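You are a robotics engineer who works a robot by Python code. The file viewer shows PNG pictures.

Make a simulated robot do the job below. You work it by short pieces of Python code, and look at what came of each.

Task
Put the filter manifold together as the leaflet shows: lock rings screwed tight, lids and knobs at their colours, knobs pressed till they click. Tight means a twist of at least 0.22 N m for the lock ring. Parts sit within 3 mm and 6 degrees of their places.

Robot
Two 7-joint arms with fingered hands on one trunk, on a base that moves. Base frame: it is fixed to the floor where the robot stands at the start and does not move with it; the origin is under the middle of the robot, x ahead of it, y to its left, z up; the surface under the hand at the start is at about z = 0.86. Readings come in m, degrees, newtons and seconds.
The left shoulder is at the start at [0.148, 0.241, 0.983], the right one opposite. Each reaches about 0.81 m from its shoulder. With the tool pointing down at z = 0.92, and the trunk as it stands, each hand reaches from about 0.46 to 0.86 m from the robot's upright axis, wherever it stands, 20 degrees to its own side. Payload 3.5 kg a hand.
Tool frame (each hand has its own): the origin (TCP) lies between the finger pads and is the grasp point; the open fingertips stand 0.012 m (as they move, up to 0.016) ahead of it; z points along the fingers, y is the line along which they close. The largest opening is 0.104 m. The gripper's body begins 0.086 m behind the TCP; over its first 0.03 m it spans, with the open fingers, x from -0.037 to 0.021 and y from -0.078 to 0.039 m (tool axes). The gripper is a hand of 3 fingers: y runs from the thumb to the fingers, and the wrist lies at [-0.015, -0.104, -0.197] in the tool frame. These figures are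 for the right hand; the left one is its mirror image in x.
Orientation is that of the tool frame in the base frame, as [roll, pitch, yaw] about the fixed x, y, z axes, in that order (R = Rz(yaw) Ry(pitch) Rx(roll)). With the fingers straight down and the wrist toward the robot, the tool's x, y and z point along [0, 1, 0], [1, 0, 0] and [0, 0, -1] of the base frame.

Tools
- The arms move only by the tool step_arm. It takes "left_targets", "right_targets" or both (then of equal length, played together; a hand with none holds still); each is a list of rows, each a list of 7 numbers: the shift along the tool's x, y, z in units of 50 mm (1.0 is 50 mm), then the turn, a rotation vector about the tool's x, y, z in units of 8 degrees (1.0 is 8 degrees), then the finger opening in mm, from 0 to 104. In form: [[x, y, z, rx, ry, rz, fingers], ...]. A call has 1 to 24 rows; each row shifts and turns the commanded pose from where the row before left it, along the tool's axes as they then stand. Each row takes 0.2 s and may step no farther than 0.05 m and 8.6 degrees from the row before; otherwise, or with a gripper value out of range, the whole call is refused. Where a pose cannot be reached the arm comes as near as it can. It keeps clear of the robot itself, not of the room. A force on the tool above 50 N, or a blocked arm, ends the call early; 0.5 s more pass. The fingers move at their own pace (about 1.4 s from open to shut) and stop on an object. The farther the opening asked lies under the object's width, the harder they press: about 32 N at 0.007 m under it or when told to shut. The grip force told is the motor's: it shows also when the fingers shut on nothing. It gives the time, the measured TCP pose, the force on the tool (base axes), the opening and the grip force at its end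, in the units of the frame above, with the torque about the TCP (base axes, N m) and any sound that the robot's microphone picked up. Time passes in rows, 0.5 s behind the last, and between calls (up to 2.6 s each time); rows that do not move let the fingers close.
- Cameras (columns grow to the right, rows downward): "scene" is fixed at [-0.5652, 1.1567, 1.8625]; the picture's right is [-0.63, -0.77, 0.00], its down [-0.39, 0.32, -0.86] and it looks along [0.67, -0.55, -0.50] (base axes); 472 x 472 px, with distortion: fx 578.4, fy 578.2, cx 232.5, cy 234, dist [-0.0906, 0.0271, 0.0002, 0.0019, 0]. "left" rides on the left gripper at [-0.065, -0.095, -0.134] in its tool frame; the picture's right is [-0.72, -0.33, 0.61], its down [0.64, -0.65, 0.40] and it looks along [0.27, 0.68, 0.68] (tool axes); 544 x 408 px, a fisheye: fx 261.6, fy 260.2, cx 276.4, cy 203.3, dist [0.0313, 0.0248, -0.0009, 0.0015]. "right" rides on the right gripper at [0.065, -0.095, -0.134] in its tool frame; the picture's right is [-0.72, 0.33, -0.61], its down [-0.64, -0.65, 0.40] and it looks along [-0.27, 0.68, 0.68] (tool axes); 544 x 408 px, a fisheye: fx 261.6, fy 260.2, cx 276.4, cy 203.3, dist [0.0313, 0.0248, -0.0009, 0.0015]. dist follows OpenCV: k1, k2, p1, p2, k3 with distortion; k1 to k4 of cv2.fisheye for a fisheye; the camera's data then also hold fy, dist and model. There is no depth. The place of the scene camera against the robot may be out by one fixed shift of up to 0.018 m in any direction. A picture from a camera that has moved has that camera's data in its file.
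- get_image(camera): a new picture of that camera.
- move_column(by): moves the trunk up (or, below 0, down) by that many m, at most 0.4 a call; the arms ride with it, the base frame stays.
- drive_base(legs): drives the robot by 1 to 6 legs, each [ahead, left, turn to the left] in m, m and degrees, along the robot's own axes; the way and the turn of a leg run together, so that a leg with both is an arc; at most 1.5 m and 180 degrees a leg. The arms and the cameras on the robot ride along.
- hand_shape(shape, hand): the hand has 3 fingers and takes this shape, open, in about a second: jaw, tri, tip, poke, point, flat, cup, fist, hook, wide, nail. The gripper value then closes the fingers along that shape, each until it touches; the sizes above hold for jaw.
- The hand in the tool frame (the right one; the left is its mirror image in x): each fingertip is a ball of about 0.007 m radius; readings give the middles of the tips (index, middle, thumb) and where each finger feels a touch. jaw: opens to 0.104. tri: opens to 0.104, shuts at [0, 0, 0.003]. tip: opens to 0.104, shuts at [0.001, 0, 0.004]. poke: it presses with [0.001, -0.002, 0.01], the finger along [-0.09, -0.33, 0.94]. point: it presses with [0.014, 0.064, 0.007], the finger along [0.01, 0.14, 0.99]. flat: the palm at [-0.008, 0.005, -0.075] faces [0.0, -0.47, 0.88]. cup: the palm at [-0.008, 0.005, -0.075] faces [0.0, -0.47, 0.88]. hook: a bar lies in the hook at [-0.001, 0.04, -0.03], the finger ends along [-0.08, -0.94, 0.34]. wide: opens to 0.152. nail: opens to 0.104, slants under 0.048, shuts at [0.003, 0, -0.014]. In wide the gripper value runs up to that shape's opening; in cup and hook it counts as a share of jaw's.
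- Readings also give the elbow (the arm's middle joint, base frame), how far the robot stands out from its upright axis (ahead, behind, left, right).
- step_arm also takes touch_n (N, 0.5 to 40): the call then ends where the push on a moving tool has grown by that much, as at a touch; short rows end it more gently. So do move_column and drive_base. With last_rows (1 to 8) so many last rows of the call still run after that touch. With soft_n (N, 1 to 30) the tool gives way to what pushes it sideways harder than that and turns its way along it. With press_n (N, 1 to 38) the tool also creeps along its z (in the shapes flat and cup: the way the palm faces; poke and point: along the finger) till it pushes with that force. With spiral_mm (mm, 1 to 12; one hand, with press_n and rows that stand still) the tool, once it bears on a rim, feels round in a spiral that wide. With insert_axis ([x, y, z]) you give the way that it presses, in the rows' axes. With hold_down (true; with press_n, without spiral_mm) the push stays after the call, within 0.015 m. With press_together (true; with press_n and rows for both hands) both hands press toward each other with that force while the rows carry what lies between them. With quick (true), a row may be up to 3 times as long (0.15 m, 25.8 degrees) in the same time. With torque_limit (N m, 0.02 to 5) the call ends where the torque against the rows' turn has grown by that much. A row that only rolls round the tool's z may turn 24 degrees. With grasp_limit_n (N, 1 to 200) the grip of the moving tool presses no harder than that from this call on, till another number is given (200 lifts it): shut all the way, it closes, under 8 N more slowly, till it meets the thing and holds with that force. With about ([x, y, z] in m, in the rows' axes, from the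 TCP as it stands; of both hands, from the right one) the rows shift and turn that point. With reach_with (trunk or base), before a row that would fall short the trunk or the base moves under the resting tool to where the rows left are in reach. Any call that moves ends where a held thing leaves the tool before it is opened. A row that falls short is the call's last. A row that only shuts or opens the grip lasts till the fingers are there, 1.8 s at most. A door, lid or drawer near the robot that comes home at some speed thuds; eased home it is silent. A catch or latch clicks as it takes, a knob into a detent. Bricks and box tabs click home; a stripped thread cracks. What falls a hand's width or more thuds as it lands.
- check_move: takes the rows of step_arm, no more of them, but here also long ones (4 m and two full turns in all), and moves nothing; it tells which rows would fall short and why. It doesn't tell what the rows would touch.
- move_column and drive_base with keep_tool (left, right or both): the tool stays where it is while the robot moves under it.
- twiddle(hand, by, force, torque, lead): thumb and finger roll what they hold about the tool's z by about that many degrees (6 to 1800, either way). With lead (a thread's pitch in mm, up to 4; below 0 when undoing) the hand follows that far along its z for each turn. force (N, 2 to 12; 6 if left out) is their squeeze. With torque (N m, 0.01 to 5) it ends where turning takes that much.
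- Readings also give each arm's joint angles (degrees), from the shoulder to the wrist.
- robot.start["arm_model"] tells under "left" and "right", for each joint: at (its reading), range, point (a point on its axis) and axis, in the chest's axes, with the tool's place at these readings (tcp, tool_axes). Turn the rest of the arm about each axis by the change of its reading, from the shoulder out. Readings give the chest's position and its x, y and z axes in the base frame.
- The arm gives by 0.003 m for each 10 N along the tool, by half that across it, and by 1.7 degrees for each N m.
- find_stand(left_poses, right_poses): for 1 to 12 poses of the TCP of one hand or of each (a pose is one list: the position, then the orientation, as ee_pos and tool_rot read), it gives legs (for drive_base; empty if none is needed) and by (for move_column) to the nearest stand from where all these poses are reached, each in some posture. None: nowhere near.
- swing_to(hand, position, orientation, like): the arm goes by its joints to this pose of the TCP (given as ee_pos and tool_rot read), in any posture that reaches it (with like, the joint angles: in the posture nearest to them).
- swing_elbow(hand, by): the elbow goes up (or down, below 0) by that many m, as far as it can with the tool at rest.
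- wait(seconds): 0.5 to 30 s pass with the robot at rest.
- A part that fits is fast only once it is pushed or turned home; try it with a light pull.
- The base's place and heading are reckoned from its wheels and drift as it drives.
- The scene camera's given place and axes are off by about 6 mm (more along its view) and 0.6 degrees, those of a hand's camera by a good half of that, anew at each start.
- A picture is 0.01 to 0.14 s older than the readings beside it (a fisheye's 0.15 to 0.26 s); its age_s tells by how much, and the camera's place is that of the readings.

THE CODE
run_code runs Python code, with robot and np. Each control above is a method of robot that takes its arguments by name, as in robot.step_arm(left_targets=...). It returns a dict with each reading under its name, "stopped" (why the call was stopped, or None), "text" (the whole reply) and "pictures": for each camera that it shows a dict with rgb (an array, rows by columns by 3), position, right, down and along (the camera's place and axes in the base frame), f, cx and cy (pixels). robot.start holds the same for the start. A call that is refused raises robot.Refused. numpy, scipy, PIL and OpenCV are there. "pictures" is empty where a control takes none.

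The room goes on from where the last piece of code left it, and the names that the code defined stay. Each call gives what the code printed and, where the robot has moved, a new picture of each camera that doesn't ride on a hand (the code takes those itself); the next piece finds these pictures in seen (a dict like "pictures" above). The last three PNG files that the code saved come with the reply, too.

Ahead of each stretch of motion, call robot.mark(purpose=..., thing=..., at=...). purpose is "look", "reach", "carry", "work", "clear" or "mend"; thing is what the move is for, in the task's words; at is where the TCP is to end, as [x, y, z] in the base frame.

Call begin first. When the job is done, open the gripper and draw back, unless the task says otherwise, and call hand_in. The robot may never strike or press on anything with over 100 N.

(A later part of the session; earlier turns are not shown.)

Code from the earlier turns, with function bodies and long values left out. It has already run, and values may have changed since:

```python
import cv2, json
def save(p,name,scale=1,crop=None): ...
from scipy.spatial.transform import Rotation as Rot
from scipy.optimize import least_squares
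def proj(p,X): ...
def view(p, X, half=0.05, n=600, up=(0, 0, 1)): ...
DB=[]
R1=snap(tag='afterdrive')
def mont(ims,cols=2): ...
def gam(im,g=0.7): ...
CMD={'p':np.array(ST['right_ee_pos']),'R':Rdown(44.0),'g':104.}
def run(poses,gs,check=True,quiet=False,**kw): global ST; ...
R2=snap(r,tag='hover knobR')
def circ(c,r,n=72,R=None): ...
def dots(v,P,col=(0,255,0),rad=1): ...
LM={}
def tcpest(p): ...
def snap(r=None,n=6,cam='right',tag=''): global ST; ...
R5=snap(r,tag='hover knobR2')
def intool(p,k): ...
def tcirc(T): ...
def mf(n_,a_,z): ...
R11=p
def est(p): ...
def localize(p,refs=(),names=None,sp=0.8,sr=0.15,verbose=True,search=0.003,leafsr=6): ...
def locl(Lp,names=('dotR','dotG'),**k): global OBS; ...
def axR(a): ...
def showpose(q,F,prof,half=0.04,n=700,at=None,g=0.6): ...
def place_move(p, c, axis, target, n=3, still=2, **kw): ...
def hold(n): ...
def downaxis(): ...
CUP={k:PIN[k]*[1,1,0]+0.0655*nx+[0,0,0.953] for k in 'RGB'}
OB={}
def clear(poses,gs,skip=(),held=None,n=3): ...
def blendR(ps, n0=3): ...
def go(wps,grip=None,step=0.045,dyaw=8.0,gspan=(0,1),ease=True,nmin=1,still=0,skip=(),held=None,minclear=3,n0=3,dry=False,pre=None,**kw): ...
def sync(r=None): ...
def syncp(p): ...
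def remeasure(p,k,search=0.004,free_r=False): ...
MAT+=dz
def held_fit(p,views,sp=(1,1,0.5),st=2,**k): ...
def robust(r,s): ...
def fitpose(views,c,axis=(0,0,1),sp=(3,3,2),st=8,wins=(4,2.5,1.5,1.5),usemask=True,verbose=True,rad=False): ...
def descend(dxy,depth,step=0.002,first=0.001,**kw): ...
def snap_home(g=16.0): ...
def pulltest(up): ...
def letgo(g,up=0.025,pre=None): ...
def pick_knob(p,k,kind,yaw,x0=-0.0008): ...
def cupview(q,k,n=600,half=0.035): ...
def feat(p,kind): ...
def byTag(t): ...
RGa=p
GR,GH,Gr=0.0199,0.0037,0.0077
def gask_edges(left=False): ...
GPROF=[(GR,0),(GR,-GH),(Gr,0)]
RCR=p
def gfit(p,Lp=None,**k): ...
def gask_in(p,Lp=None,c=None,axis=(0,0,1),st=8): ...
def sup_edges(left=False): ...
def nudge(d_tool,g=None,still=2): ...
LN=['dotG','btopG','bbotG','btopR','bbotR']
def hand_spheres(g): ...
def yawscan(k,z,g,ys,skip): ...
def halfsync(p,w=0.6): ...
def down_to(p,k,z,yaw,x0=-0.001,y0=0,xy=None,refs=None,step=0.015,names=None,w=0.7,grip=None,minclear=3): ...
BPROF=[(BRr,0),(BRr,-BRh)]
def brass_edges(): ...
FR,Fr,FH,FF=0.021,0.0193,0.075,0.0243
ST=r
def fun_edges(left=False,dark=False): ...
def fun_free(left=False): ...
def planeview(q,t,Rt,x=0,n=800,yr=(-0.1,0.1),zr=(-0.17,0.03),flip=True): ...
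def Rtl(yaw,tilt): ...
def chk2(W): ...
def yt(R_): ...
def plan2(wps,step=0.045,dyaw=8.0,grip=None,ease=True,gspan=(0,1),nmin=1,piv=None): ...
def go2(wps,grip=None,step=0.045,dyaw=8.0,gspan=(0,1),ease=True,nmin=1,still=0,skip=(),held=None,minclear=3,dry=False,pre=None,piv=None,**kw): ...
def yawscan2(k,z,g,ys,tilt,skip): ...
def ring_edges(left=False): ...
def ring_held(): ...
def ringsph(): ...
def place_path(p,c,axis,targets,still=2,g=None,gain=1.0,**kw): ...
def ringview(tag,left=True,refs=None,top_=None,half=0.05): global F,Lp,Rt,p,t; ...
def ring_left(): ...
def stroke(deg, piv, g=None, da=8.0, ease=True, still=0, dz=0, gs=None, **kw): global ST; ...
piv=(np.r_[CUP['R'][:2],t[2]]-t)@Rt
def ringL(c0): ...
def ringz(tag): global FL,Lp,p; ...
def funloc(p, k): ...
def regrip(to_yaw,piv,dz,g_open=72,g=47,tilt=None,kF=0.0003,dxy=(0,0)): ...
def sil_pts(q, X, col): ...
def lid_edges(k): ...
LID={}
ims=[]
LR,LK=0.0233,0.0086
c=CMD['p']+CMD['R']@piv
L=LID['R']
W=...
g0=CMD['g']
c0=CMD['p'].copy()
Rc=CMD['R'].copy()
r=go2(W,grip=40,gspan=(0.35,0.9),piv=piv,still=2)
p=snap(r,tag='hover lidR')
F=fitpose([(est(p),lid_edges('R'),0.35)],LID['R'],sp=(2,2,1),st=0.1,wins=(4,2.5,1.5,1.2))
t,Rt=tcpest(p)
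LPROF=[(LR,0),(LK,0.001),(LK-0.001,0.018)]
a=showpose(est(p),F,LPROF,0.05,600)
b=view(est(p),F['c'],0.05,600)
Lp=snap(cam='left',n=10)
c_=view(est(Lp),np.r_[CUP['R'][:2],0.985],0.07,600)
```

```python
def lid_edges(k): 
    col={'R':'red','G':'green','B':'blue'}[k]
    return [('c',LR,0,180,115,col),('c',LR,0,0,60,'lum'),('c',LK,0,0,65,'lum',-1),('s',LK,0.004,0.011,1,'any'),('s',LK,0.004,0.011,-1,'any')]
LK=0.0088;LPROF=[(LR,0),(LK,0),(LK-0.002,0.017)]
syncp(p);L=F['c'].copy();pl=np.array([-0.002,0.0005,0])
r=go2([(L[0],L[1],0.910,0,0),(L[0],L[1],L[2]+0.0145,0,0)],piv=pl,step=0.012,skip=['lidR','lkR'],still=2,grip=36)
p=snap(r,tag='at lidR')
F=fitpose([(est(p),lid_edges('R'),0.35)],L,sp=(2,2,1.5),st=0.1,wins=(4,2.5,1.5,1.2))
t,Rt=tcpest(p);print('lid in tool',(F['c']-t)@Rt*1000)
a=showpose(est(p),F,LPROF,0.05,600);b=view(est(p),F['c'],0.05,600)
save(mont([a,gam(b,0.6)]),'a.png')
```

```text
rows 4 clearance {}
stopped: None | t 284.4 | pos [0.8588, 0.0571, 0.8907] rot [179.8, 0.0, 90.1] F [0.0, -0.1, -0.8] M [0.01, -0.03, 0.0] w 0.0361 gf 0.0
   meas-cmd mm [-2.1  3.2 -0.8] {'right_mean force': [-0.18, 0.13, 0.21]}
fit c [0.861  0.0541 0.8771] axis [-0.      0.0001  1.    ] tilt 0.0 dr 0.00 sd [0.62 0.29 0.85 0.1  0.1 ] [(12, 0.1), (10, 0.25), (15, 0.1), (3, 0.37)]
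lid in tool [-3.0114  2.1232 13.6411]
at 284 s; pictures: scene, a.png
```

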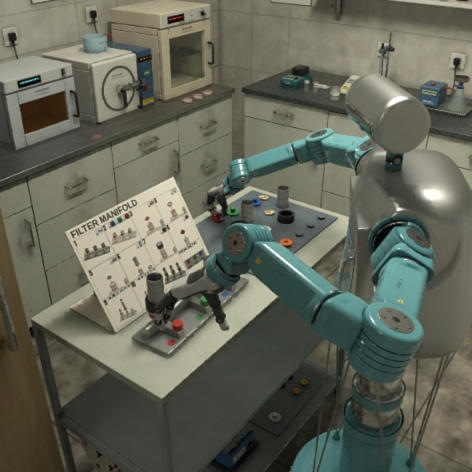

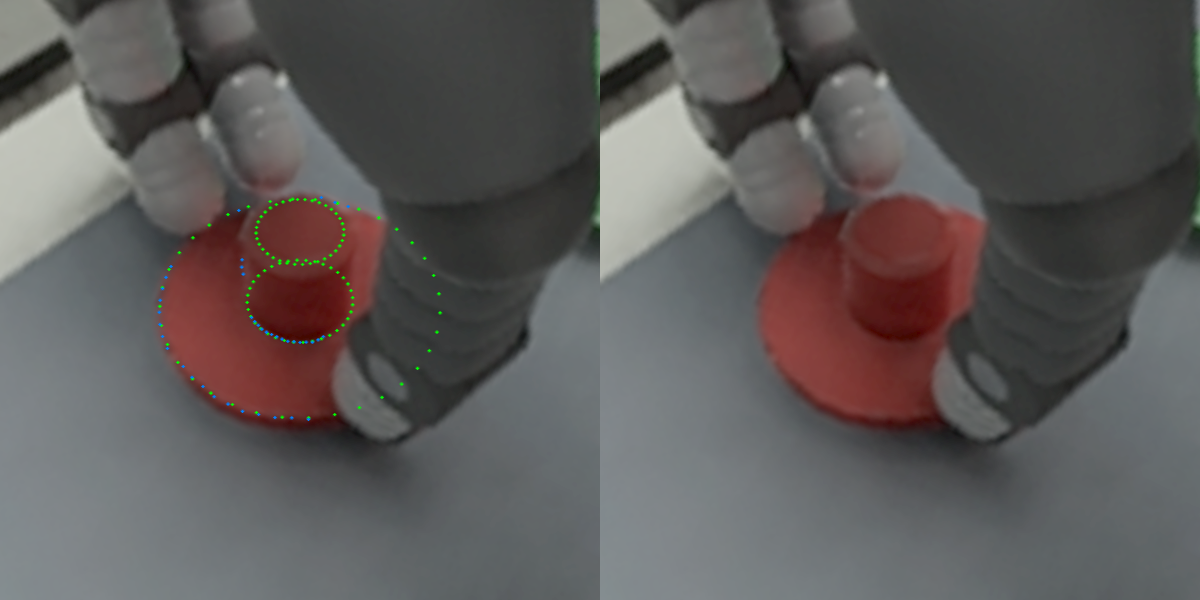

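```python
c=CMD['p']+CMD['R']@np.array([-0.0014,0.0005,0]);Rc=CMD['R'].copy()
r=run([(c,Rc)]*7,[30.,25.,20.,16.,12.,8.,8.],check=False)
T=np.array(r.get('right_touch',[]));print(T,r['right_fingertips'])
p=snap(r,tag='grip lidR')
def lid_held(k):
    col={'R':'red','G':'green','B':'blue'}[k]
    return [('c',LR,0,262,35,col),('c',LR,0,-25,35,'lum'),('c',LK,0,-35,45,'lum',-1),('c',LK-0.0005,0.0155,200,70,col)]
F=fitpose([(est(p),lid_held('R'),0.35)],F['c'],sp=(2,2,1),st=3,wins=(4,2.5,1.5,1.2),usemask=False)
t,Rt=tcpest(p);print('lid in tool',(F['c']-t)@Rt*1000,F['R'][:,2]@Rt)
a=showpose(est(p),F,LPROF,0.04,600);b=view(est(p),F['c'],0.04,600)
save(mont([a,gam(b,0.6)]),'a.png')
```

```text
stopped: None | t 287.0 | pos [0.8599, 0.0548, 0.8923] rot [179.8, 0.1, 90.0] F [0.1, 0.1, 1.8] M [0.02, 0.02, -0.01] w 0.0135 gf 25.6
   meas-cmd mm [-1.5  2.3  0.8] {'right_mean force': [-0.14, -0.1, 0.3], 'right_touch': [[0.0023, 0.0098, 0.0023], [-0.0087, 0.0113, 0.0031], [-0.0003, -0.005, 0.0019]]}
[[ 0.0023  0.0098  0.0023]
 [-0.0087  0.0113  0.0031]
 [-0.0003 -0.005   0.0019]] [[0.0057, 0.0129, 0.0023], [-0.0112, 0.0135, 0.0041], [-0.0002, -0.0089, 0.0008]]
fit c [0.8592 0.0547 0.8768] axis [-0.038  -0.0265  0.9989] tilt 2.7 dr 0.00 sd [0.7  0.4  0.92 2.18 2.09] [(3, 0.4), (8, 0.14), (5, 0.17)]
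lid in tool [-0.0971 -0.7992 15.4979] [-0.0282 -0.0345 -0.999 ]
at 287 s; pictures: scene, a.png
```

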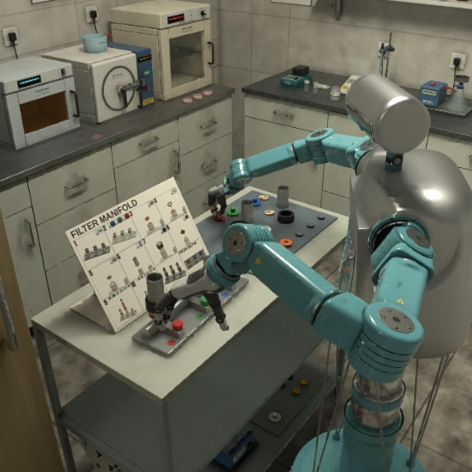

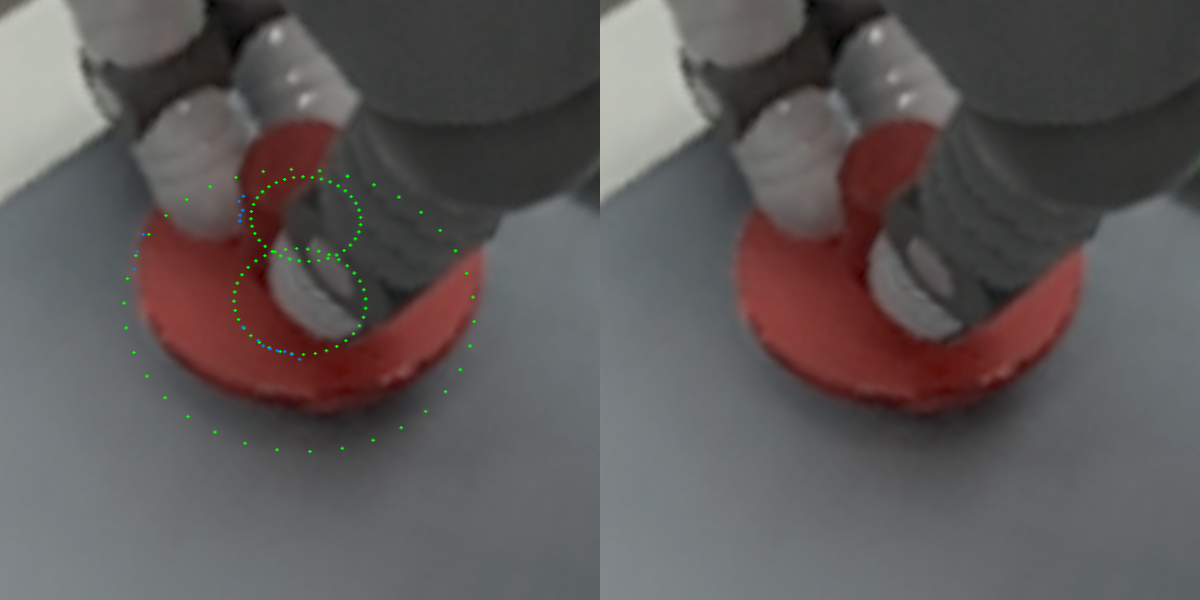

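```python
print(tcirc(T))
def blobfit(q,k,c0,a0,sp=3,st=12,verbose=True,extra=None):
    # fit the lid's outline to the coloured blob where it borders on the background
    pass
v=view(est(p),t+Rt@[-0.003,0.003,0.012],0.032,900);im=gam(v,0.55).copy()
for i in range(0,900,50):
    for j in range(0,900,50): cv2.circle(im,(i,j),1,(255,255,0),-1)
    cv2.putText(im,str(i),(i,12),0,0.4,(255,255,0),1);cv2.putText(im,str(i),(0,i),0,0.4,(255,255,0),1)
save(im,'a.png');V=v
```

```text
(array([-0.0042,  0.0033]), np.float64(0.009175315015452639))
at 287 s; pictures: a.png
```

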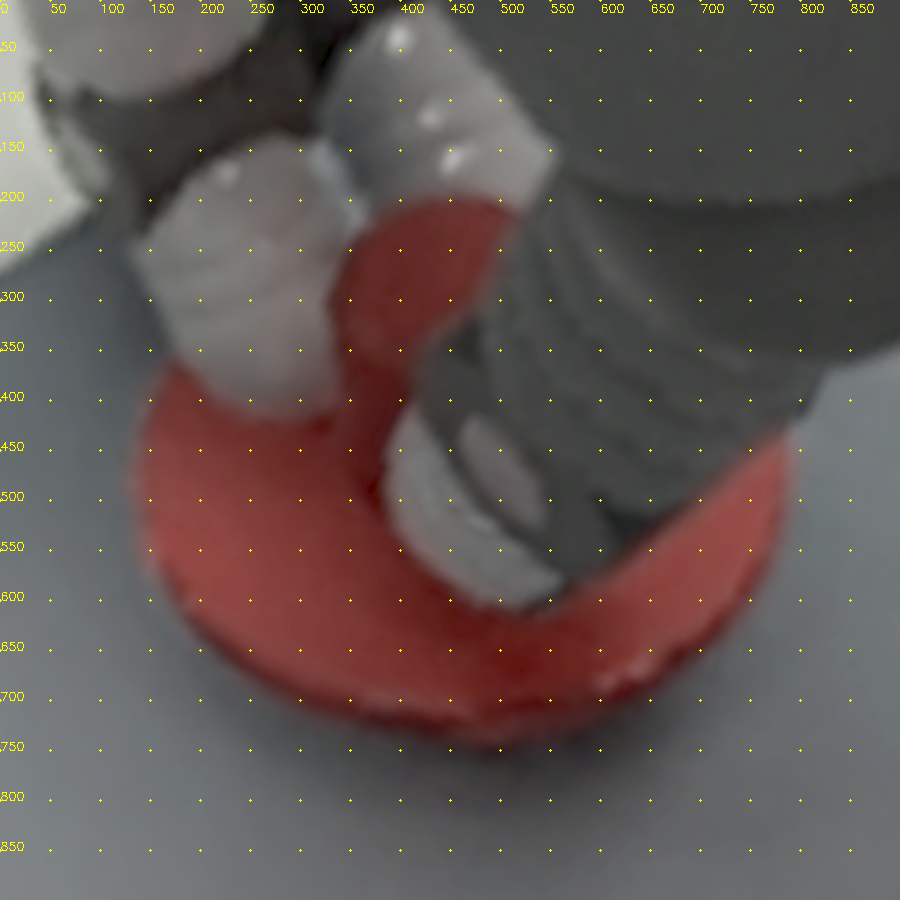

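```python
def ptsfit(V,groups,c0,a0=(0,0,1),sp=4,st=20,sig=4):
    # groups: (r,h,pixels in the virtual view)
    c0=np.array(c0);R0_=axR(a0)
    def pose_(x): return c0+x[:3]/1000,Rot.from_rotvec(np.radians([x[3],x[4],0])).as_matrix()@R0_
    def res(x):
        c,Rm=pose_(x);o=[]
        for r_,h,P in groups:
            uv=proj(V,circ(c+h*Rm[:,2],r_,1440,Rm));P=np.array(P,float);D=np.linalg.norm(P[:,None]-uv[None],axis=2);j=D.argmin(1)
            tn=uv[(j+1)%1440]-uv[j-1];tn/=np.linalg.norm(tn,axis=1)[:,None];d=P-uv[j];o.append((d[:,0]*tn[:,1]-d[:,1]*tn[:,0])/sig)
        return np.r_[np.concatenate(o),x[:3]/sp,x[3:]/st]
    s=least_squares(res,np.zeros(5),diff_step=None,x_scale=1,jac='3-point');c,Rm=pose_(s.x)
    print('c',c,'axis',Rm[:,2],'tilt %.1f'%np.degrees(np.arccos(Rm[2,2])),'rms',np.sqrt(np.mean(s.fun**2)).round(2),'sd',np.sqrt(np.diag(np.linalg.inv(s.jac.T@s.jac))).round(1));return dict(c=c,R=Rm)
disc=[(172,362),(145,410),(133,470),(140,530),(172,590),(230,648),(300,688),(400,712),(560,700),(640,672),(720,618),(770,550),(790,470),(787,435)]
ktop=[(328,310),(342,262),(375,222),(420,200),(470,198),(512,212)]
F=ptsfit(V,[(LR,0,disc),(LK-0.0006,0.0158,ktop)],t+Rt@[-0.003,0.003,0.013])
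print('lid in tool',(F['c']-t)@Rt*1000,F['R'][:,2]@Rt)
# same measure on the lid before the grip, as a check of the model
q=est(DB[132]);print(DB[132]['tag'])
save(mont([showpose(est(p),F,LPROF+[(LK-0.0006,0.0158)],0.035,700),showpose(q,dict(c=np.array([0.861,0.0541,0.8771]),R=np.eye(3)),[(LR,0),(LK-0.0006,0.0158)],0.035,700)]),'a.png')
```

```text
c [0.8623 0.0512 0.8812] axis [0.0486 0.0226 0.9986] tilt 3.1 rms 0.61 sd [0.4 0.3 0.5 1.1 1.1]
lid in tool [-3.559   2.3206 11.112 ] [ 0.0208  0.0521 -0.9984]
at lidR
at 287 s; pictures: a.png
```

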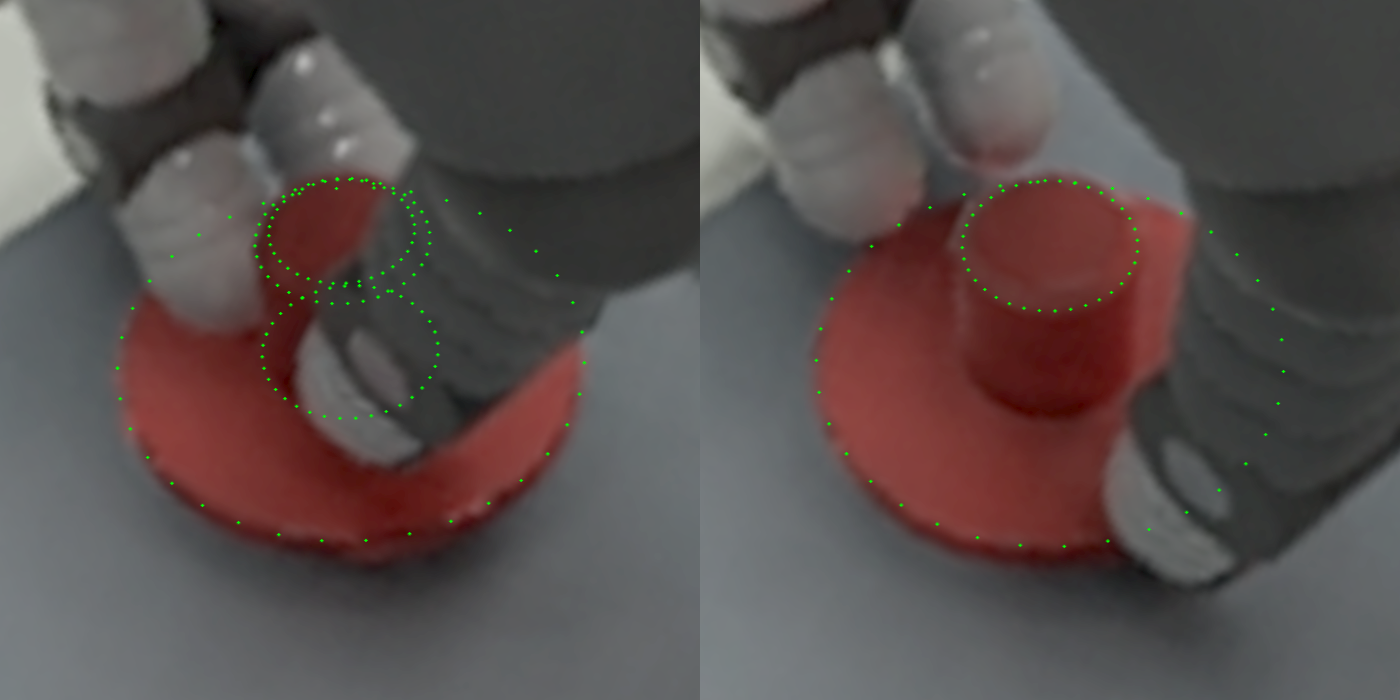

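```python
HELD=((F['c']-t)@Rt,F['R'][:,2]@Rt);syncp(p)
OB.pop('lidR');OB.pop('lkR')
def lidsph():
    Rm=axR(HELD[1]);return np.array([(*(HELD[0]+Rm@[0.018*np.cos(a),0.018*np.sin(a),-0.005]),0.006) for a in np.arange(8)*np.pi/4])
hl=lidsph();c=F['c'];top=np.r_[CUP['R'][:2],1.0374]
W=[(c[0],c[1],0.905,0,0),(c[0]-0.04,c[1]+0.03,0.98,3,0),(0.63,0.28,1.06,22,0),(top[0]+0.012,top[1]-0.05,1.082,42,0),(top[0],top[1],1.07,45,0),(top[0],top[1],1.059,45,0)]
go2(W,piv=HELD[0],held=hl,dry=True)
robot.mark(purpose='carry',thing='red lid',at=[0.489,0.550,1.052])
r=go2(W,piv=HELD[0],held=hl,still=2);print(r.get('right_touch'))
p=snap(r,tag='lid over R');localize(p,[RCR,R11,R1]);Lp=snap(cam='left',n=10);locl(Lp,LN)
def lid_held(k):
    col={'R':'red','G':'green','B':'blue'}[k]
    return [('c',LR,0,265,30,col),('c',LR,0,85,15,col),('c',LR,-0.0025,0,60,col),('c',LK-0.0006,0.0158,200,55,col)]
t,Rt=tcpest(p)
F=fitpose([(est(p),lid_held('R'),0.35)],t+Rt@HELD[0],Rt@HELD[1],sp=(1.5,1.5,1.5),st=3,wins=(3,2,1.5,1.2),usemask=False)
print('lid in tool',(F['c']-t)@Rt*1000,F['R'][:,2]@Rt,'off',(F['c']-top)*1000)
ims=[]
for q in (p,Lp):
    a=showpose(est(q),F,[(LR,0),(LK-0.0006,0.0158)],0.045,600,at=F['c']-[0,0,0.01]);dots(a,circ(top,FR,36),(255,0,0));ims+=[a,gam(view(est(q),F['c']-[0,0,0.01],0.045,600),0.6)]
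save(mont(ims),'a.png')
```

```text
rows 18 clearance {'funR': (9.1, 17, 26)}
None
rows 18 clearance {'funR': (9.1, 17, 26)}
stopped: None | t 291.4 | pos [0.4835, 0.5513, 1.069] rot [179.9, -0.4, 135.3] F [0.0, -0.2, -0.8] M [0.01, 0.01, -0.01] w 0.0132 gf 24.6
   meas-cmd mm [-1.7 -0.  -1.1] {'right_mean force': [-0.19, -0.04, 0.23], 'right_touch': [[0.0035, 0.0092, 0.0027], [-0.0089, 0.0108, 0.0029], [-0.0006, -0.0049, 0.0021]]}
[[0.0035, 0.0092, 0.0027], [-0.0089, 0.0108, 0.0029], [-0.0006, -0.0049, 0.0021]]
loc right 134 [-0.35 -0.04  0.66  0.02  0.14  0.14] sd [0.23 0.24 0.28 0.07 0.07 0.04] [('dotR', 0.4), ('dotG', 0.7), ('btopG', 1.2), ('bbotG', 1.1)] [(12, 0.1), (22, 0.1)]
loc left 135 [-0.74  1.4   0.36  0.06 -0.04  0.05] sd [0.52 0.87 0.65 0.06 0.06 0.07] [('dotG', 0.4), ('btopG', 0.6), ('bbotG', 0.7), ('btopR', 0.4), ('bbotR', 0.4)] [(31, 0.1)]
fit c [0.4876 0.5501 1.0596] axis [-0.0168  0.0136  0.9998] tilt 1.2 dr 0.00 sd [0.46 0.19 0.48 1.54 1.93] [(4, 0.26), (4, 0.18), (20, 0.17), (18, 0.17)]
lid in tool [-4.0677  2.2962 10.0586] [ 0.0304 -0.0018 -0.9995] off [-1.7318 -0.3244 22.1706]
at 291 s; pictures: scene, a.png
```

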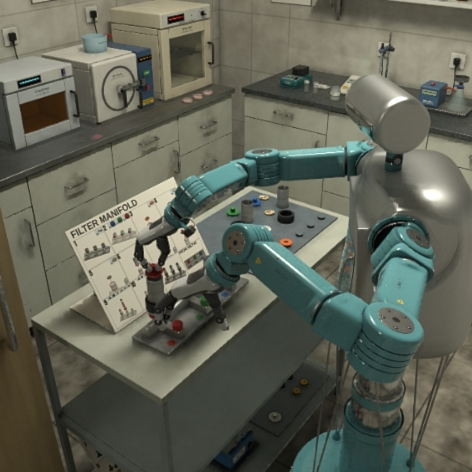

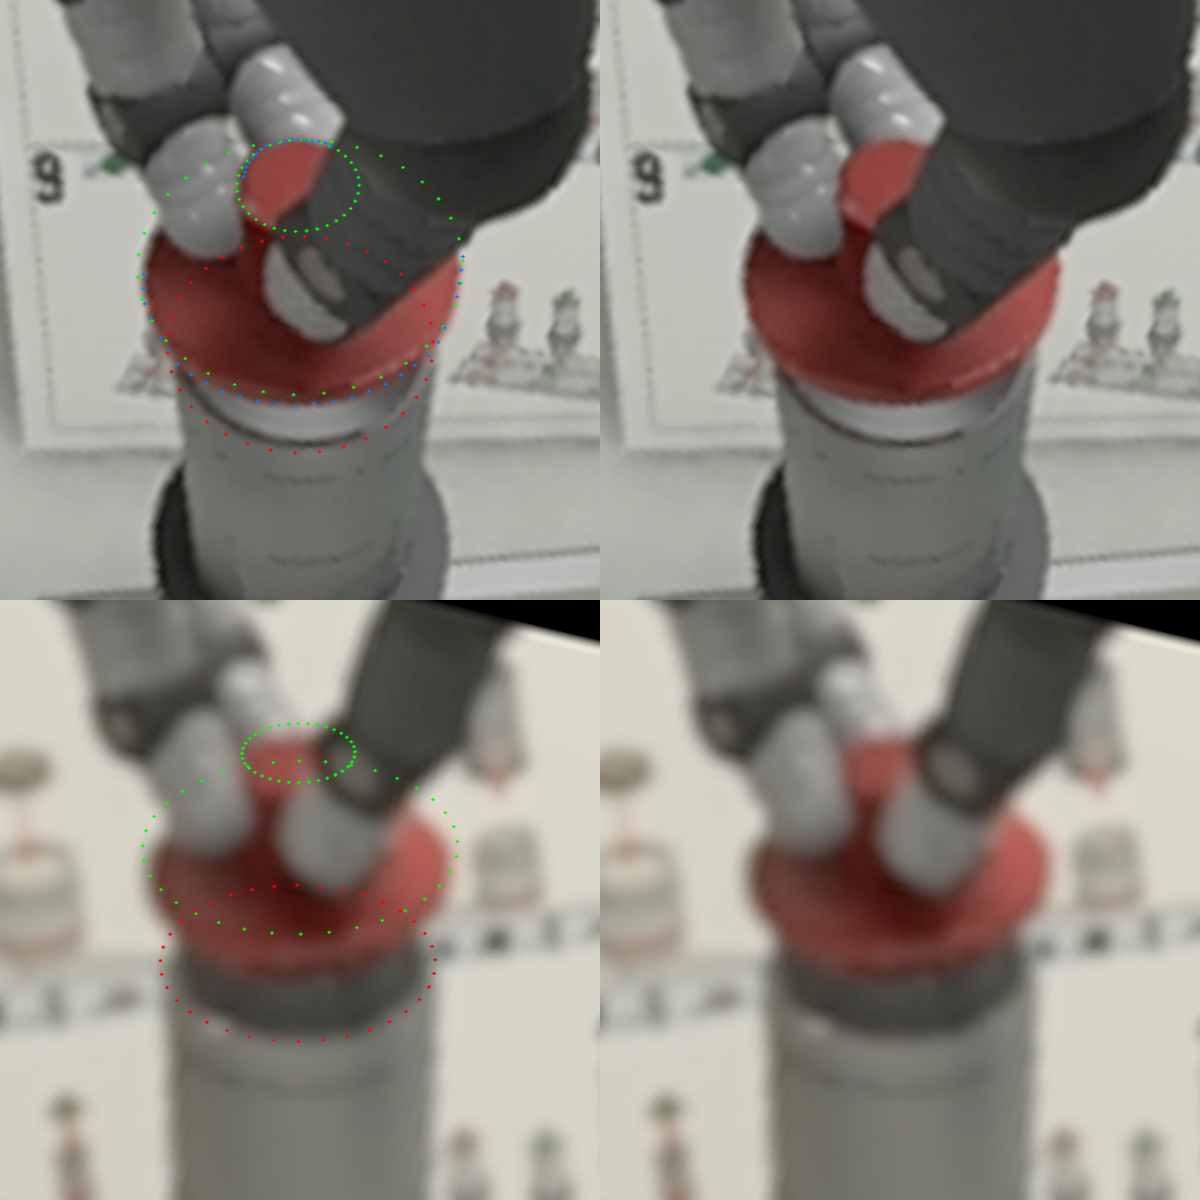

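```python
F=fitpose([(est(p),lid_held('R'),0.35),(est(Lp),[('c',LR,0,270,20,'red'),('c',LR,0,100,25,'red'),('c',LK-0.0006,0.0158,190,40,'red')],0.4)],F['c']+[0.001,0,-0.0013],F['R'][:,2],sp=(1.5,1.5,1.5),st=2,wins=(3,2,1.5,1.2),usemask=False)
print('lid in tool',(F['c']-t)@Rt*1000,F['R'][:,2]@Rt,'off',(F['c']-top)*1000)
HELD=((F['c']-t)@Rt,F['R'][:,2]@Rt);c=F['c']
zs=[c[2]-0.002,c[2]-0.005]+list(np.arange(c[2]-0.008,1.0345,-0.003))
r=place_path(p,c,F['R'][:,2],[(np.r_[top[:2],z],min(1,0.5*(i+1))) for i,z in enumerate(zs)],still=0,touch_n=3)
def lidview(k,tag,left=True,refs=None):
    global p,Lp,F,t,Rt
    p=snap(ST,tag=tag);localize(p,refs or [RCR,R11,R1]);t,Rt=tcpest(p)
    F=fitpose([(est(p),lid_held(k),0.35)],t+Rt@HELD[0],Rt@HELD[1],sp=(0.7,0.7,0.7),st=2,wins=(3,2,1.5,1.2),usemask=False)
    print('lid in tool',(F['c']-t)@Rt*1000,F['R'][:,2]@Rt,'off',(F['c']-top)*1000)
    qs=[p]
    if left: Lp=snap(cam='left',n=10);locl(Lp,LN);qs.append(Lp)
    ims=[]
    for q in qs:
        a=showpose(est(q),F,[(LR,0),(LK-0.0006,0.0158)],0.045,600,at=F['c']-[0,0,0.005]);dots(a,circ(top,FR,36),(255,0,0));ims+=[a,gam(view(est(q),F['c']-[0,0,0.005],0.045,600),0.6)]
    save(mont(ims),'a.png')
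lidview('R','lid touch R')
```

```text
fit c [0.4892 0.5503 1.0566] axis [-0.0099  0.042   0.9991] tilt 2.5 dr -0.00 sd [0.42 0.15 0.45 1.06 1.49] [(7, 0.19), (4, 0.1), (20, 0.14), (12, 0.42), (3, 0.38), (3, 0.4), (12, 0.18)]
lid in tool [-5.1298  3.5562 12.9929] [ 0.0454  0.0232 -0.9987] off [-0.1091 -0.1529 19.2272]
stopped: stopped in row 7 (right hand): the force on the tool changed by as much as was asked; the commanded pose now lies on the row's line, as far along as the tool got | t 293.5 | pos [0.4821, 0.5508, 1.0544] rot [178.7, -2.3, 135.3] F [-0.5, 0.2, 1.8] M [0.01, 0.0, 0.02] w 0.0109 gf 22.5
   meas-cmd mm [-3.3 -0.1  4.2] {'right_touch': [[0.0018, 0.0082, 0.0036], [-0.0099, 0.0117, 0.0038], [-0.0022, -0.0038, 0.0024]], 'stopped in row 7 (right hand)': "the force on the tool changed by as much as was asked; the commanded pose now lies on the row's line, as far along as the tool got"}
loc right 136 [ 0.17  0.15  0.58 -0.    0.04  0.17] sd [0.21 0.23 0.27 0.07 0.07 0.03] [('dotR', 0.3), ('dotG', 0.6), ('btopG', 1.3), ('bbotG', 1.0)] [(11, 0.1), (19, 0.2)]
fit c [0.4886 0.5499 1.0428] axis [-0.0105  0.0136  0.9999] tilt 1.0 dr 0.00 sd [0.38 0.16 0.54 1.35 1.55] [(4, 0.13), (20, 0.1), (14, 0.43)]
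lid in tool [-5.7294  3.4104 11.9971] [ 0.0576  0.0244 -0.998 ] off [-0.7365 -0.5357  5.4335]
loc left 137 [-0.35  1.22  0.24  0.05 -0.02  0.08] sd [0.5  0.85 0.63 0.06 0.06 0.07] [('dotG', 0.3), ('btopG', 0.6), ('bbotG', 0.7), ('btopR', 0.5), ('bbotR', 0.3)] [(31, 0.1)]
at 293 s; pictures: scene, a.png
```

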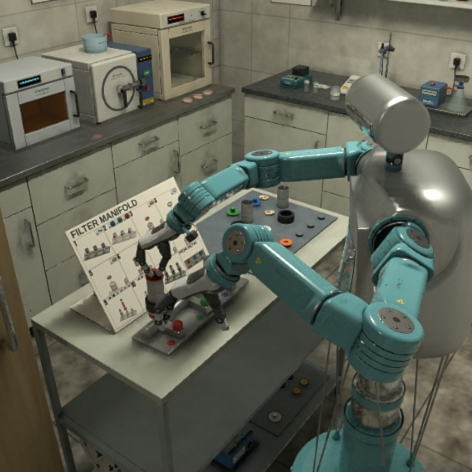

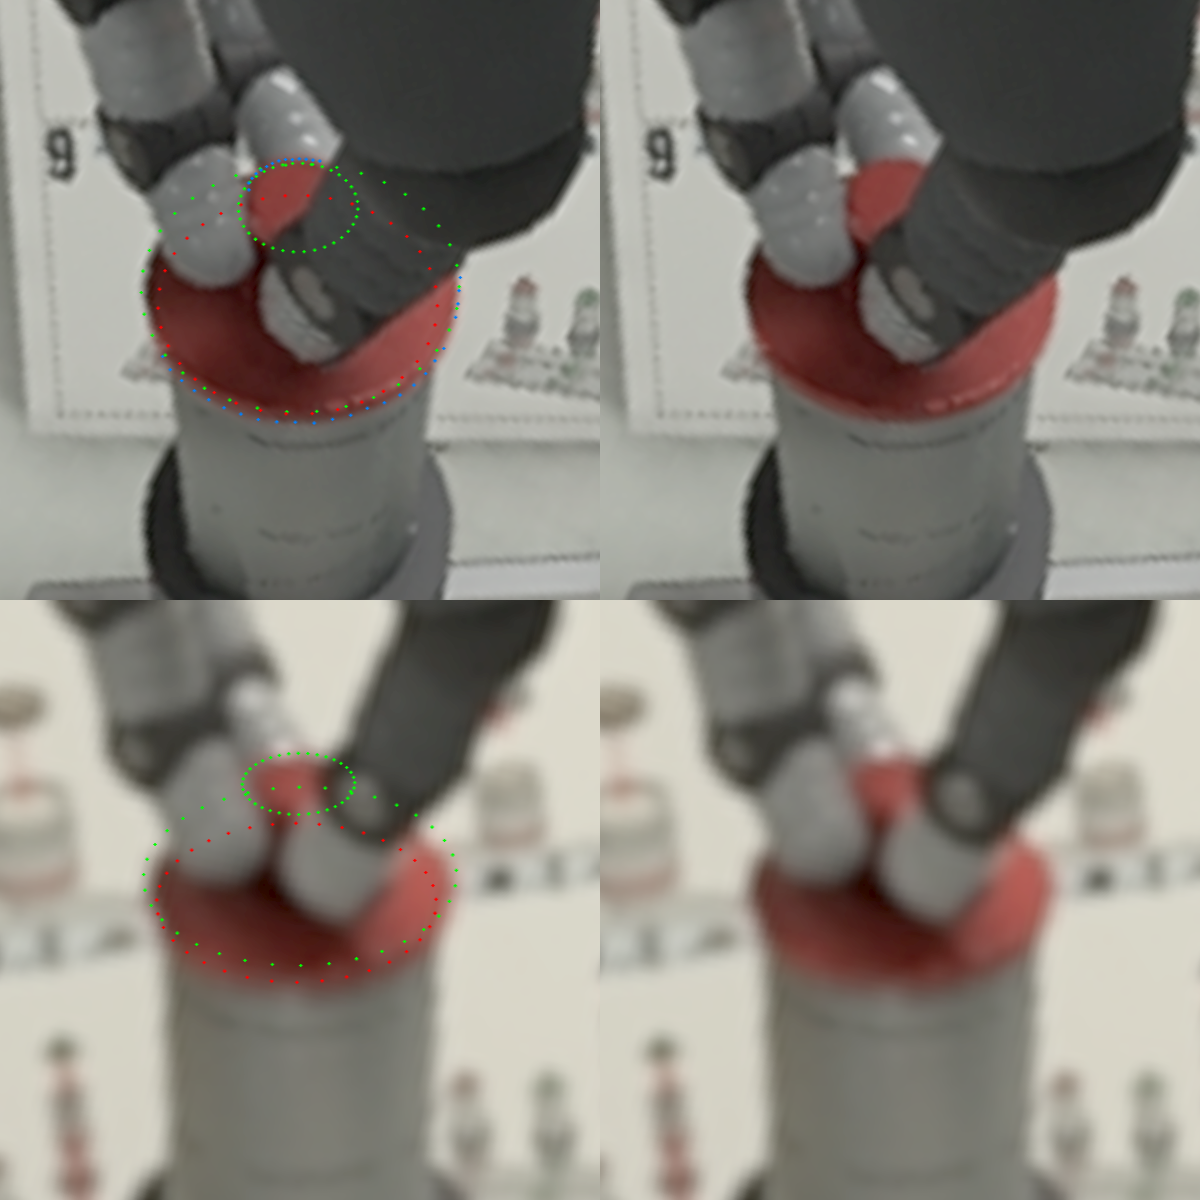

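```python
robot.mark(purpose='work',thing='red lid',at=[0.484,0.550,1.051])
c=CMD['p'].copy();Rc=CMD['R'].copy();z0=ST['right_ee_pos'][2]
r=run([(c,Rc)]*8,[14.,17.]+[17.]*6,check=False,press_n=12)
print(r.get('heard'),(z0-r['right_ee_pos'][2])*1000)
lidview('R','lid press R')
```

```text
stopped: None | t 295.4 | pos [0.4825, 0.5508, 1.0539] rot [178.8, -2.2, 135.3] F [-0.7, 0.6, 0.1] M [0.02, -0.03, 0.02] w 0.0172 gf 0.0
   meas-cmd mm [ 0.4  0.  -0.5] {'right_mean force': [-0.39, 0.69, 0.55], 'right_touch': [[0.0004, 0.0083, 0.0033], None, [-0.0025, -0.0055, 0.0024]]}
None 0.49999999999994493
loc right 138 [ 0.49 -0.    0.77  0.07  0.26  0.04] sd [0.16 0.22 0.27 0.07 0.07 0.03] [('dotR', 0.7), ('dotG', 0.8), ('bbotR', 2.1), ('btopG', 0.8), ('bbotG', 1.1)] [(11, 0.2), (19, 0.2)]
fit c [0.4904 0.5492 1.0422] axis [0.0016 0.0101 0.9999] tilt 0.6 dr -0.00 sd [0.38 0.21 0.55 1.11 1.56] [(6, 0.19), (20, 0.14), (10, 0.37)]
lid in tool [-6.9206  3.7828 12.2882] [ 0.0484  0.0269 -0.9985] off [ 1.029  -1.2811  4.7735]
loc left 139 [-0.47  1.15  0.43  0.06 -0.03  0.06] sd [0.5  0.83 0.65 0.06 0.06 0.07] [('dotG', 0.3), ('btopG', 0.6), ('bbotG', 0.7), ('btopR', 0.5), ('bbotR', 0.4)] [(30, 0.1)]
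at 295 s; pictures: scene, a.png
```

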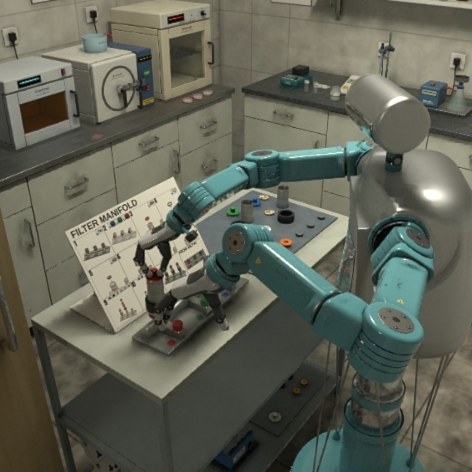

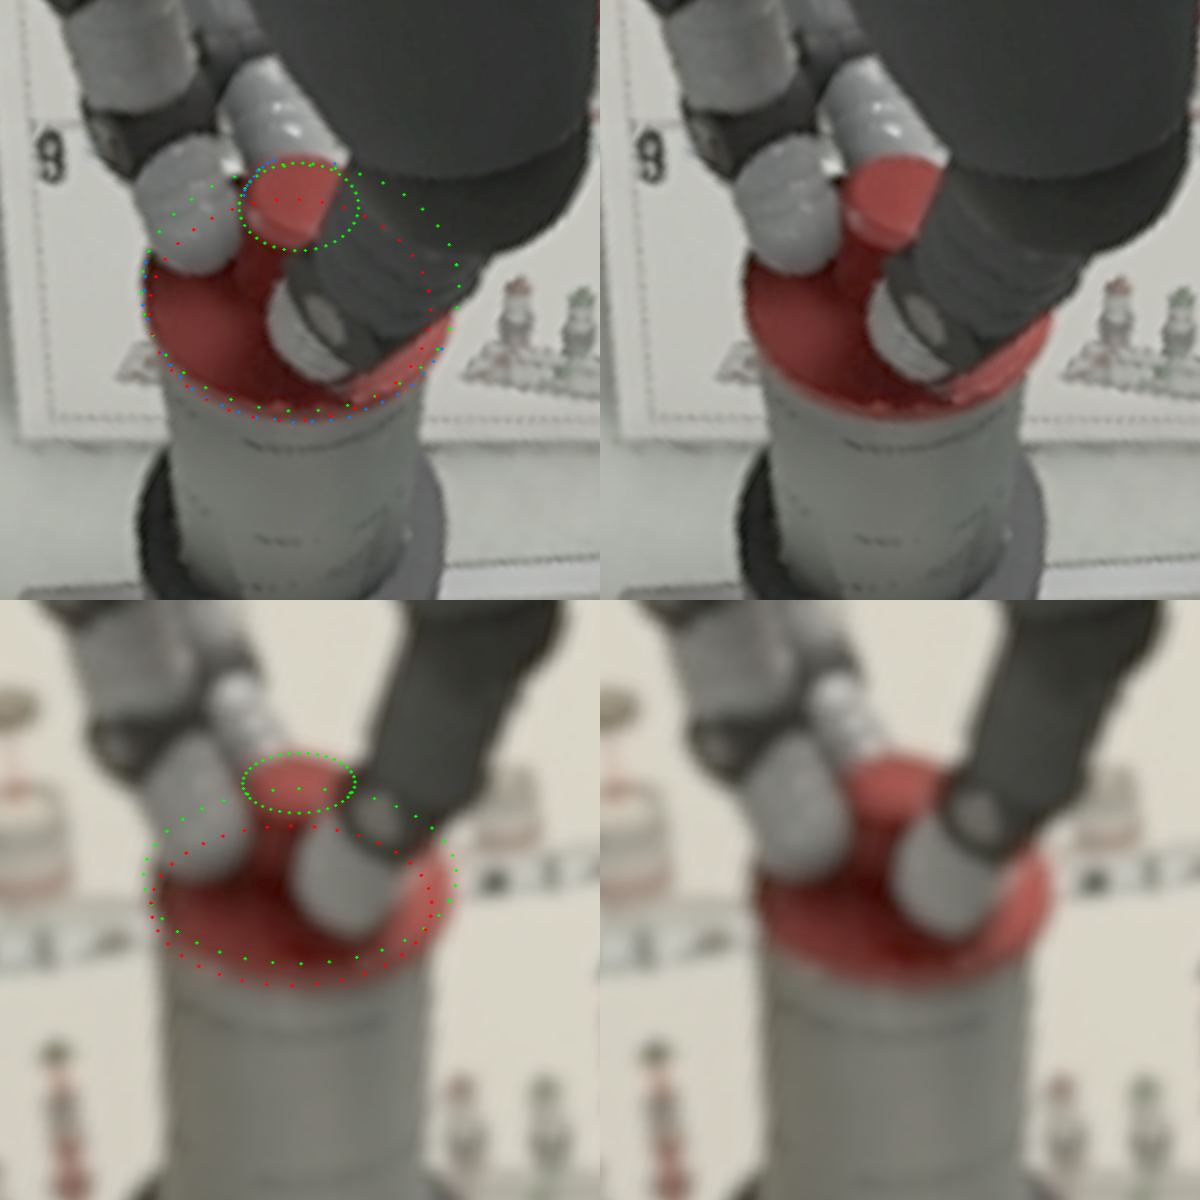

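```python
c=CMD['p'].copy();Rc=CMD['R'].copy();z0=ST['right_ee_pos'][2]
r=run([(c,Rc)]*8,[17.]*8,check=False,press_n=10)
print(r.get('heard'),(z0-r['right_ee_pos'][2])*1000)
HELD=((F['c']-t)@Rt,F['R'][:,2]@Rt)
lidview('R','lid press R2')
```

```text
stopped: None | t 297.5 | pos [0.484, 0.551, 1.051] rot [178.6, -2.3, 135.5] F [0.2, -1.0, 8.5] M [-0.02, -0.01, 0.02] w 0.0171 gf 4.4
   meas-cmd mm [ 1.5  0.2 -2.9] {'right_mean force': [-0.39, -0.75, 8.52], 'right_touch': [[0.0022, 0.0088, 0.0034], [-0.0129, 0.014, 0.0073], [0.0011, -0.0085, 0.0061]]}
None 2.9000000000001247
loc right 140 [-1.39 -0.53  0.8   0.02  0.18 -0.03] sd [0.21 0.23 0.27 0.07 0.07 0.04] [('dotR', 0.3), ('dotG', 0.6), ('btopG', 1.1), ('bbotG', 0.9)] [(11, 0.1), (19, 0.2)]
fit c [0.4905 0.5496 1.0401] axis [0.0068 0.0313 0.9995] tilt 1.8 dr 0.00 sd [0.38 0.2  0.57 1.08 1.51] [(7, 0.24), (20, 0.13), (6, 0.35)]
lid in tool [-6.7333  4.6412 11.5535] [ 0.0597  0.0494 -0.997 ] off [ 1.1714 -0.8499  2.6812]
loc left 141 [-0.09  0.98  0.11  0.07 -0.03  0.08] sd [0.5  0.82 0.63 0.06 0.06 0.07] [('dotG', 0.4), ('btopG', 0.7), ('bbotG', 0.5), ('btopR', 0.4), ('bbotR', 0.4)] [(30, 0.0)]
at 298 s; pictures: scene, a.png
```

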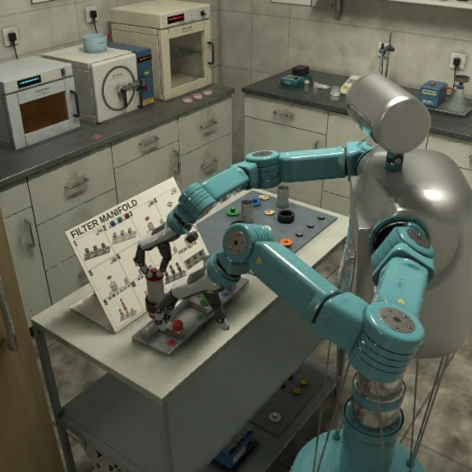

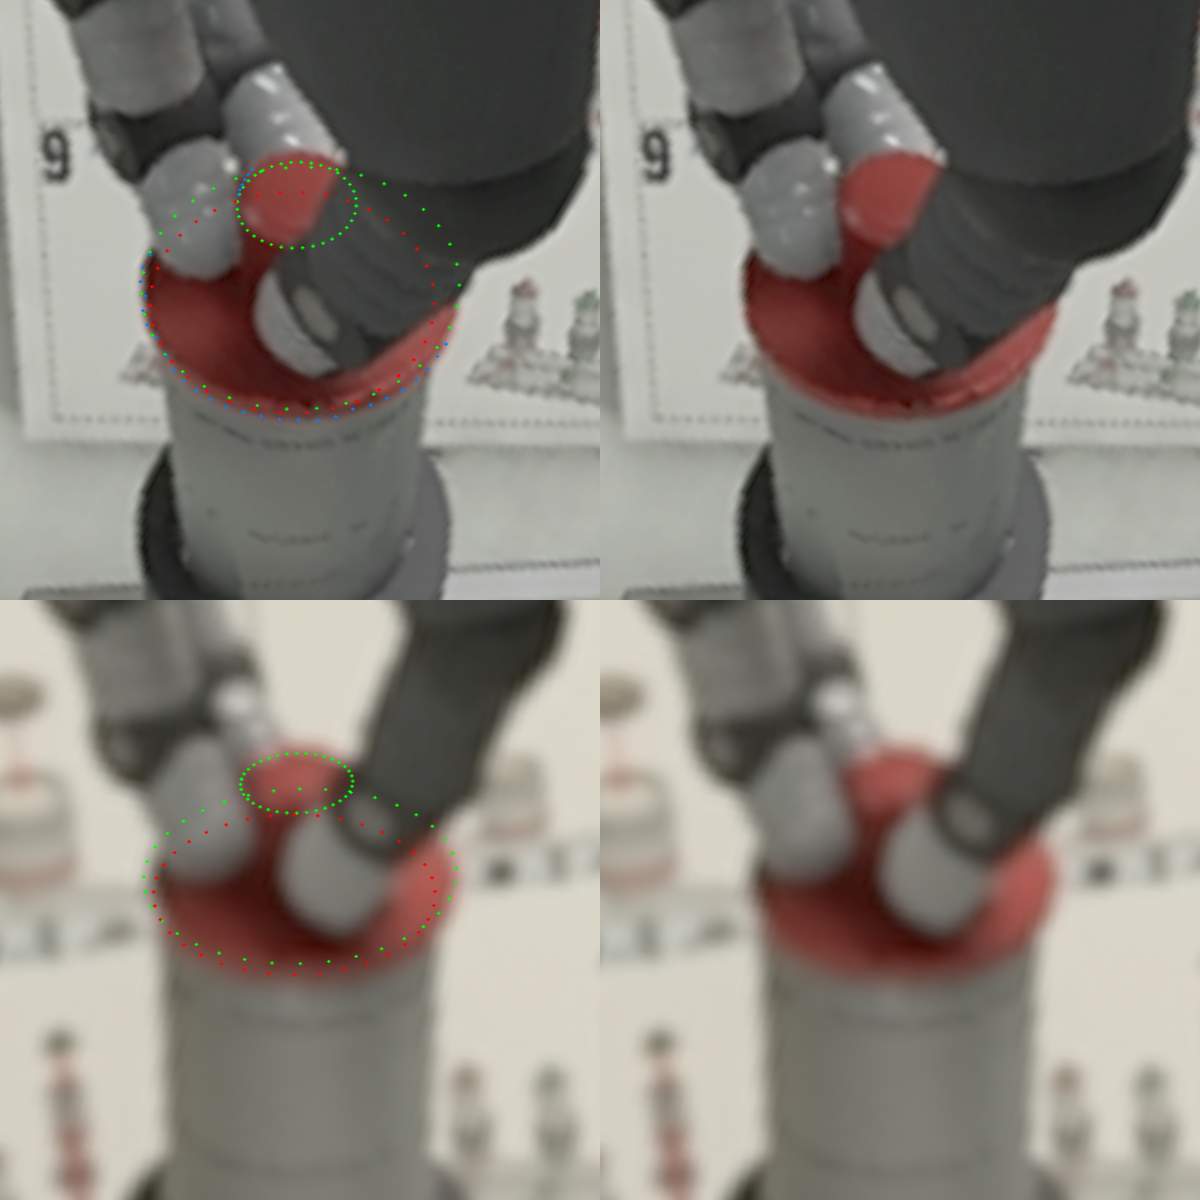

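```python
print(LM['gask2'],GPROF,BPROF,LN,[k for k in LM if LM[k]['alive']])
OB['funR']=[CUP['R'][0],CUP['R'][1],0.0245,0.96,1.042];OB['lkR']=[CUP['R'][0],CUP['R'][1],0.010,1.04,1.059]
robot.mark(purpose='clear',thing='red lid',at=[0.484,0.551,1.085])
c=CMD['p'].copy();Rc=CMD['R'].copy()
# the aim still lies about 5 mm under the hand
r=run([(c+[0,0,0.004],Rc),(c+[0,0,0.007],Rc),(c+[0,0,0.010],Rc),(c+[0,0,0.022],Rc),(c+[0,0,0.038],Rc)],[17.,24.,32.,34.,36.],check=False)
sync(r)
```

```text
{'c': array([0.5631, 0.0645, 0.8806]), 'r': np.float64(0.020029355891657316), 'kind': 'orange', 'arc': (180, 95), 'typ': 'gask', 'alive': True} [(0.0199, 0), (0.0199, -0.0037), (0.0077, 0)] [(0.0178, 0), (0.0178, -0.004)] ['dotG', 'btopG', 'bbotG', 'btopR', 'bbotR'] ['gask2', 'gask3', 'sup2', 'sup3', 'ring2', 'ring3', 'dotR', 'dotG', 'dotB', 'btopR', 'bbotR', 'btopG', 'bbotG', 'btopB', 'bbotB']
stopped: None | t 299.0 | pos [0.4821, 0.5529, 1.086] rot [178.8, -2.2, 135.4] F [1.1, 0.8, -0.6] M [-0.02, -0.01, -0.02] w 0.0337 gf 0.1
   meas-cmd mm [-1.9  1.9 -3. ] {}
at 299 s; pictures: scene
```

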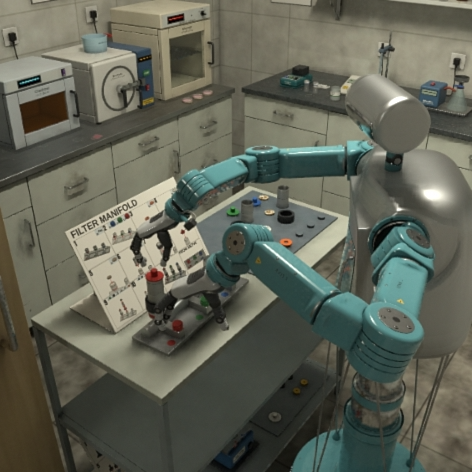

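```python
CMD['p'][2]-=0.001
g_=LM['gask2']['c'];yawscan2(g_,0.8828,56,[50,62,75],0,['gask2'])
W=[(0.50,0.44,1.075,50,0),(0.545,0.17,0.99,60,0),(g_[0],g_[1]+0.004,0.94,62,0),(g_[0],g_[1],0.922,62,0),(g_[0],g_[1],0.912,62,0)]
robot.mark(purpose='reach',thing='gasket',at=[0.563,0.065,0.883])
r=go2(W,grip=56,still=2,minclear=8)
p=snap(r,tag='hover gask2');localize(p,[R5,R2,RGa]);F=remeasure(p,'gask2');print(intool(p,'gask2')*1000)
Lp=snap(cam='left',n=10);locl(Lp,LN)
v=view(est(p),g_,0.06,600);dots(v,circ(g_,GR,36));b=view(est(Lp),np.r_[CUP['R'][:2],1.02],0.06,600);dots(b,circ(np.r_[CUP['R'][:2],1.0404],LR,24))
save(mont([v,gam(b,0.7)]),'a.png')
```

```text
50 {'sup2': (18.4, 0, 7)} | ok
62 {} | ok
75 {} | ok
rows 14 clearance {'lkR': (14.3, 1, 0)}
stopped: None | t 302.4 | pos [0.5626, 0.0611, 0.9085] rot [179.9, -0.1, 151.6] F [-0.7, -0.5, 1.0] M [0.02, 0.01, 0.01] w 0.0548 gf 0.1
   meas-cmd mm [-0.5 -3.4 -3.5] {'right_mean force': [0.23, 0.17, -0.04]}
loc right 142 [-0.79  0.6   0.09  0.01 -0.03  0.16] sd [0.1  0.06 0.1  0.02 0.02 0.02] [('gask2', 0.5), ('gask3', 0.3), ('sup3', 0.4), ('ring2', 0.9), ('btopB', 0.4), ('bbotB', 0.6)] [(57, 0.2), (25, 0.1), (43, 0.1)]
gask2 shift mm [-0.1 -0.2  0. ] rms 0.10 n 0.78 r 19.91
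[ 0.1509  3.0442 28.0284]
loc left 143 [-0.08  0.38 -0.41 -0.06  0.01  0.07] sd [0.49 0.74 0.64 0.06 0.06 0.06] [('dotG', 0.3), ('btopG', 0.7), ('bbotG', 0.6), ('btopR', 0.4), ('bbotR', 0.3)] [(33, 0.1)]
at 302 s; pictures: scene, a.png
```

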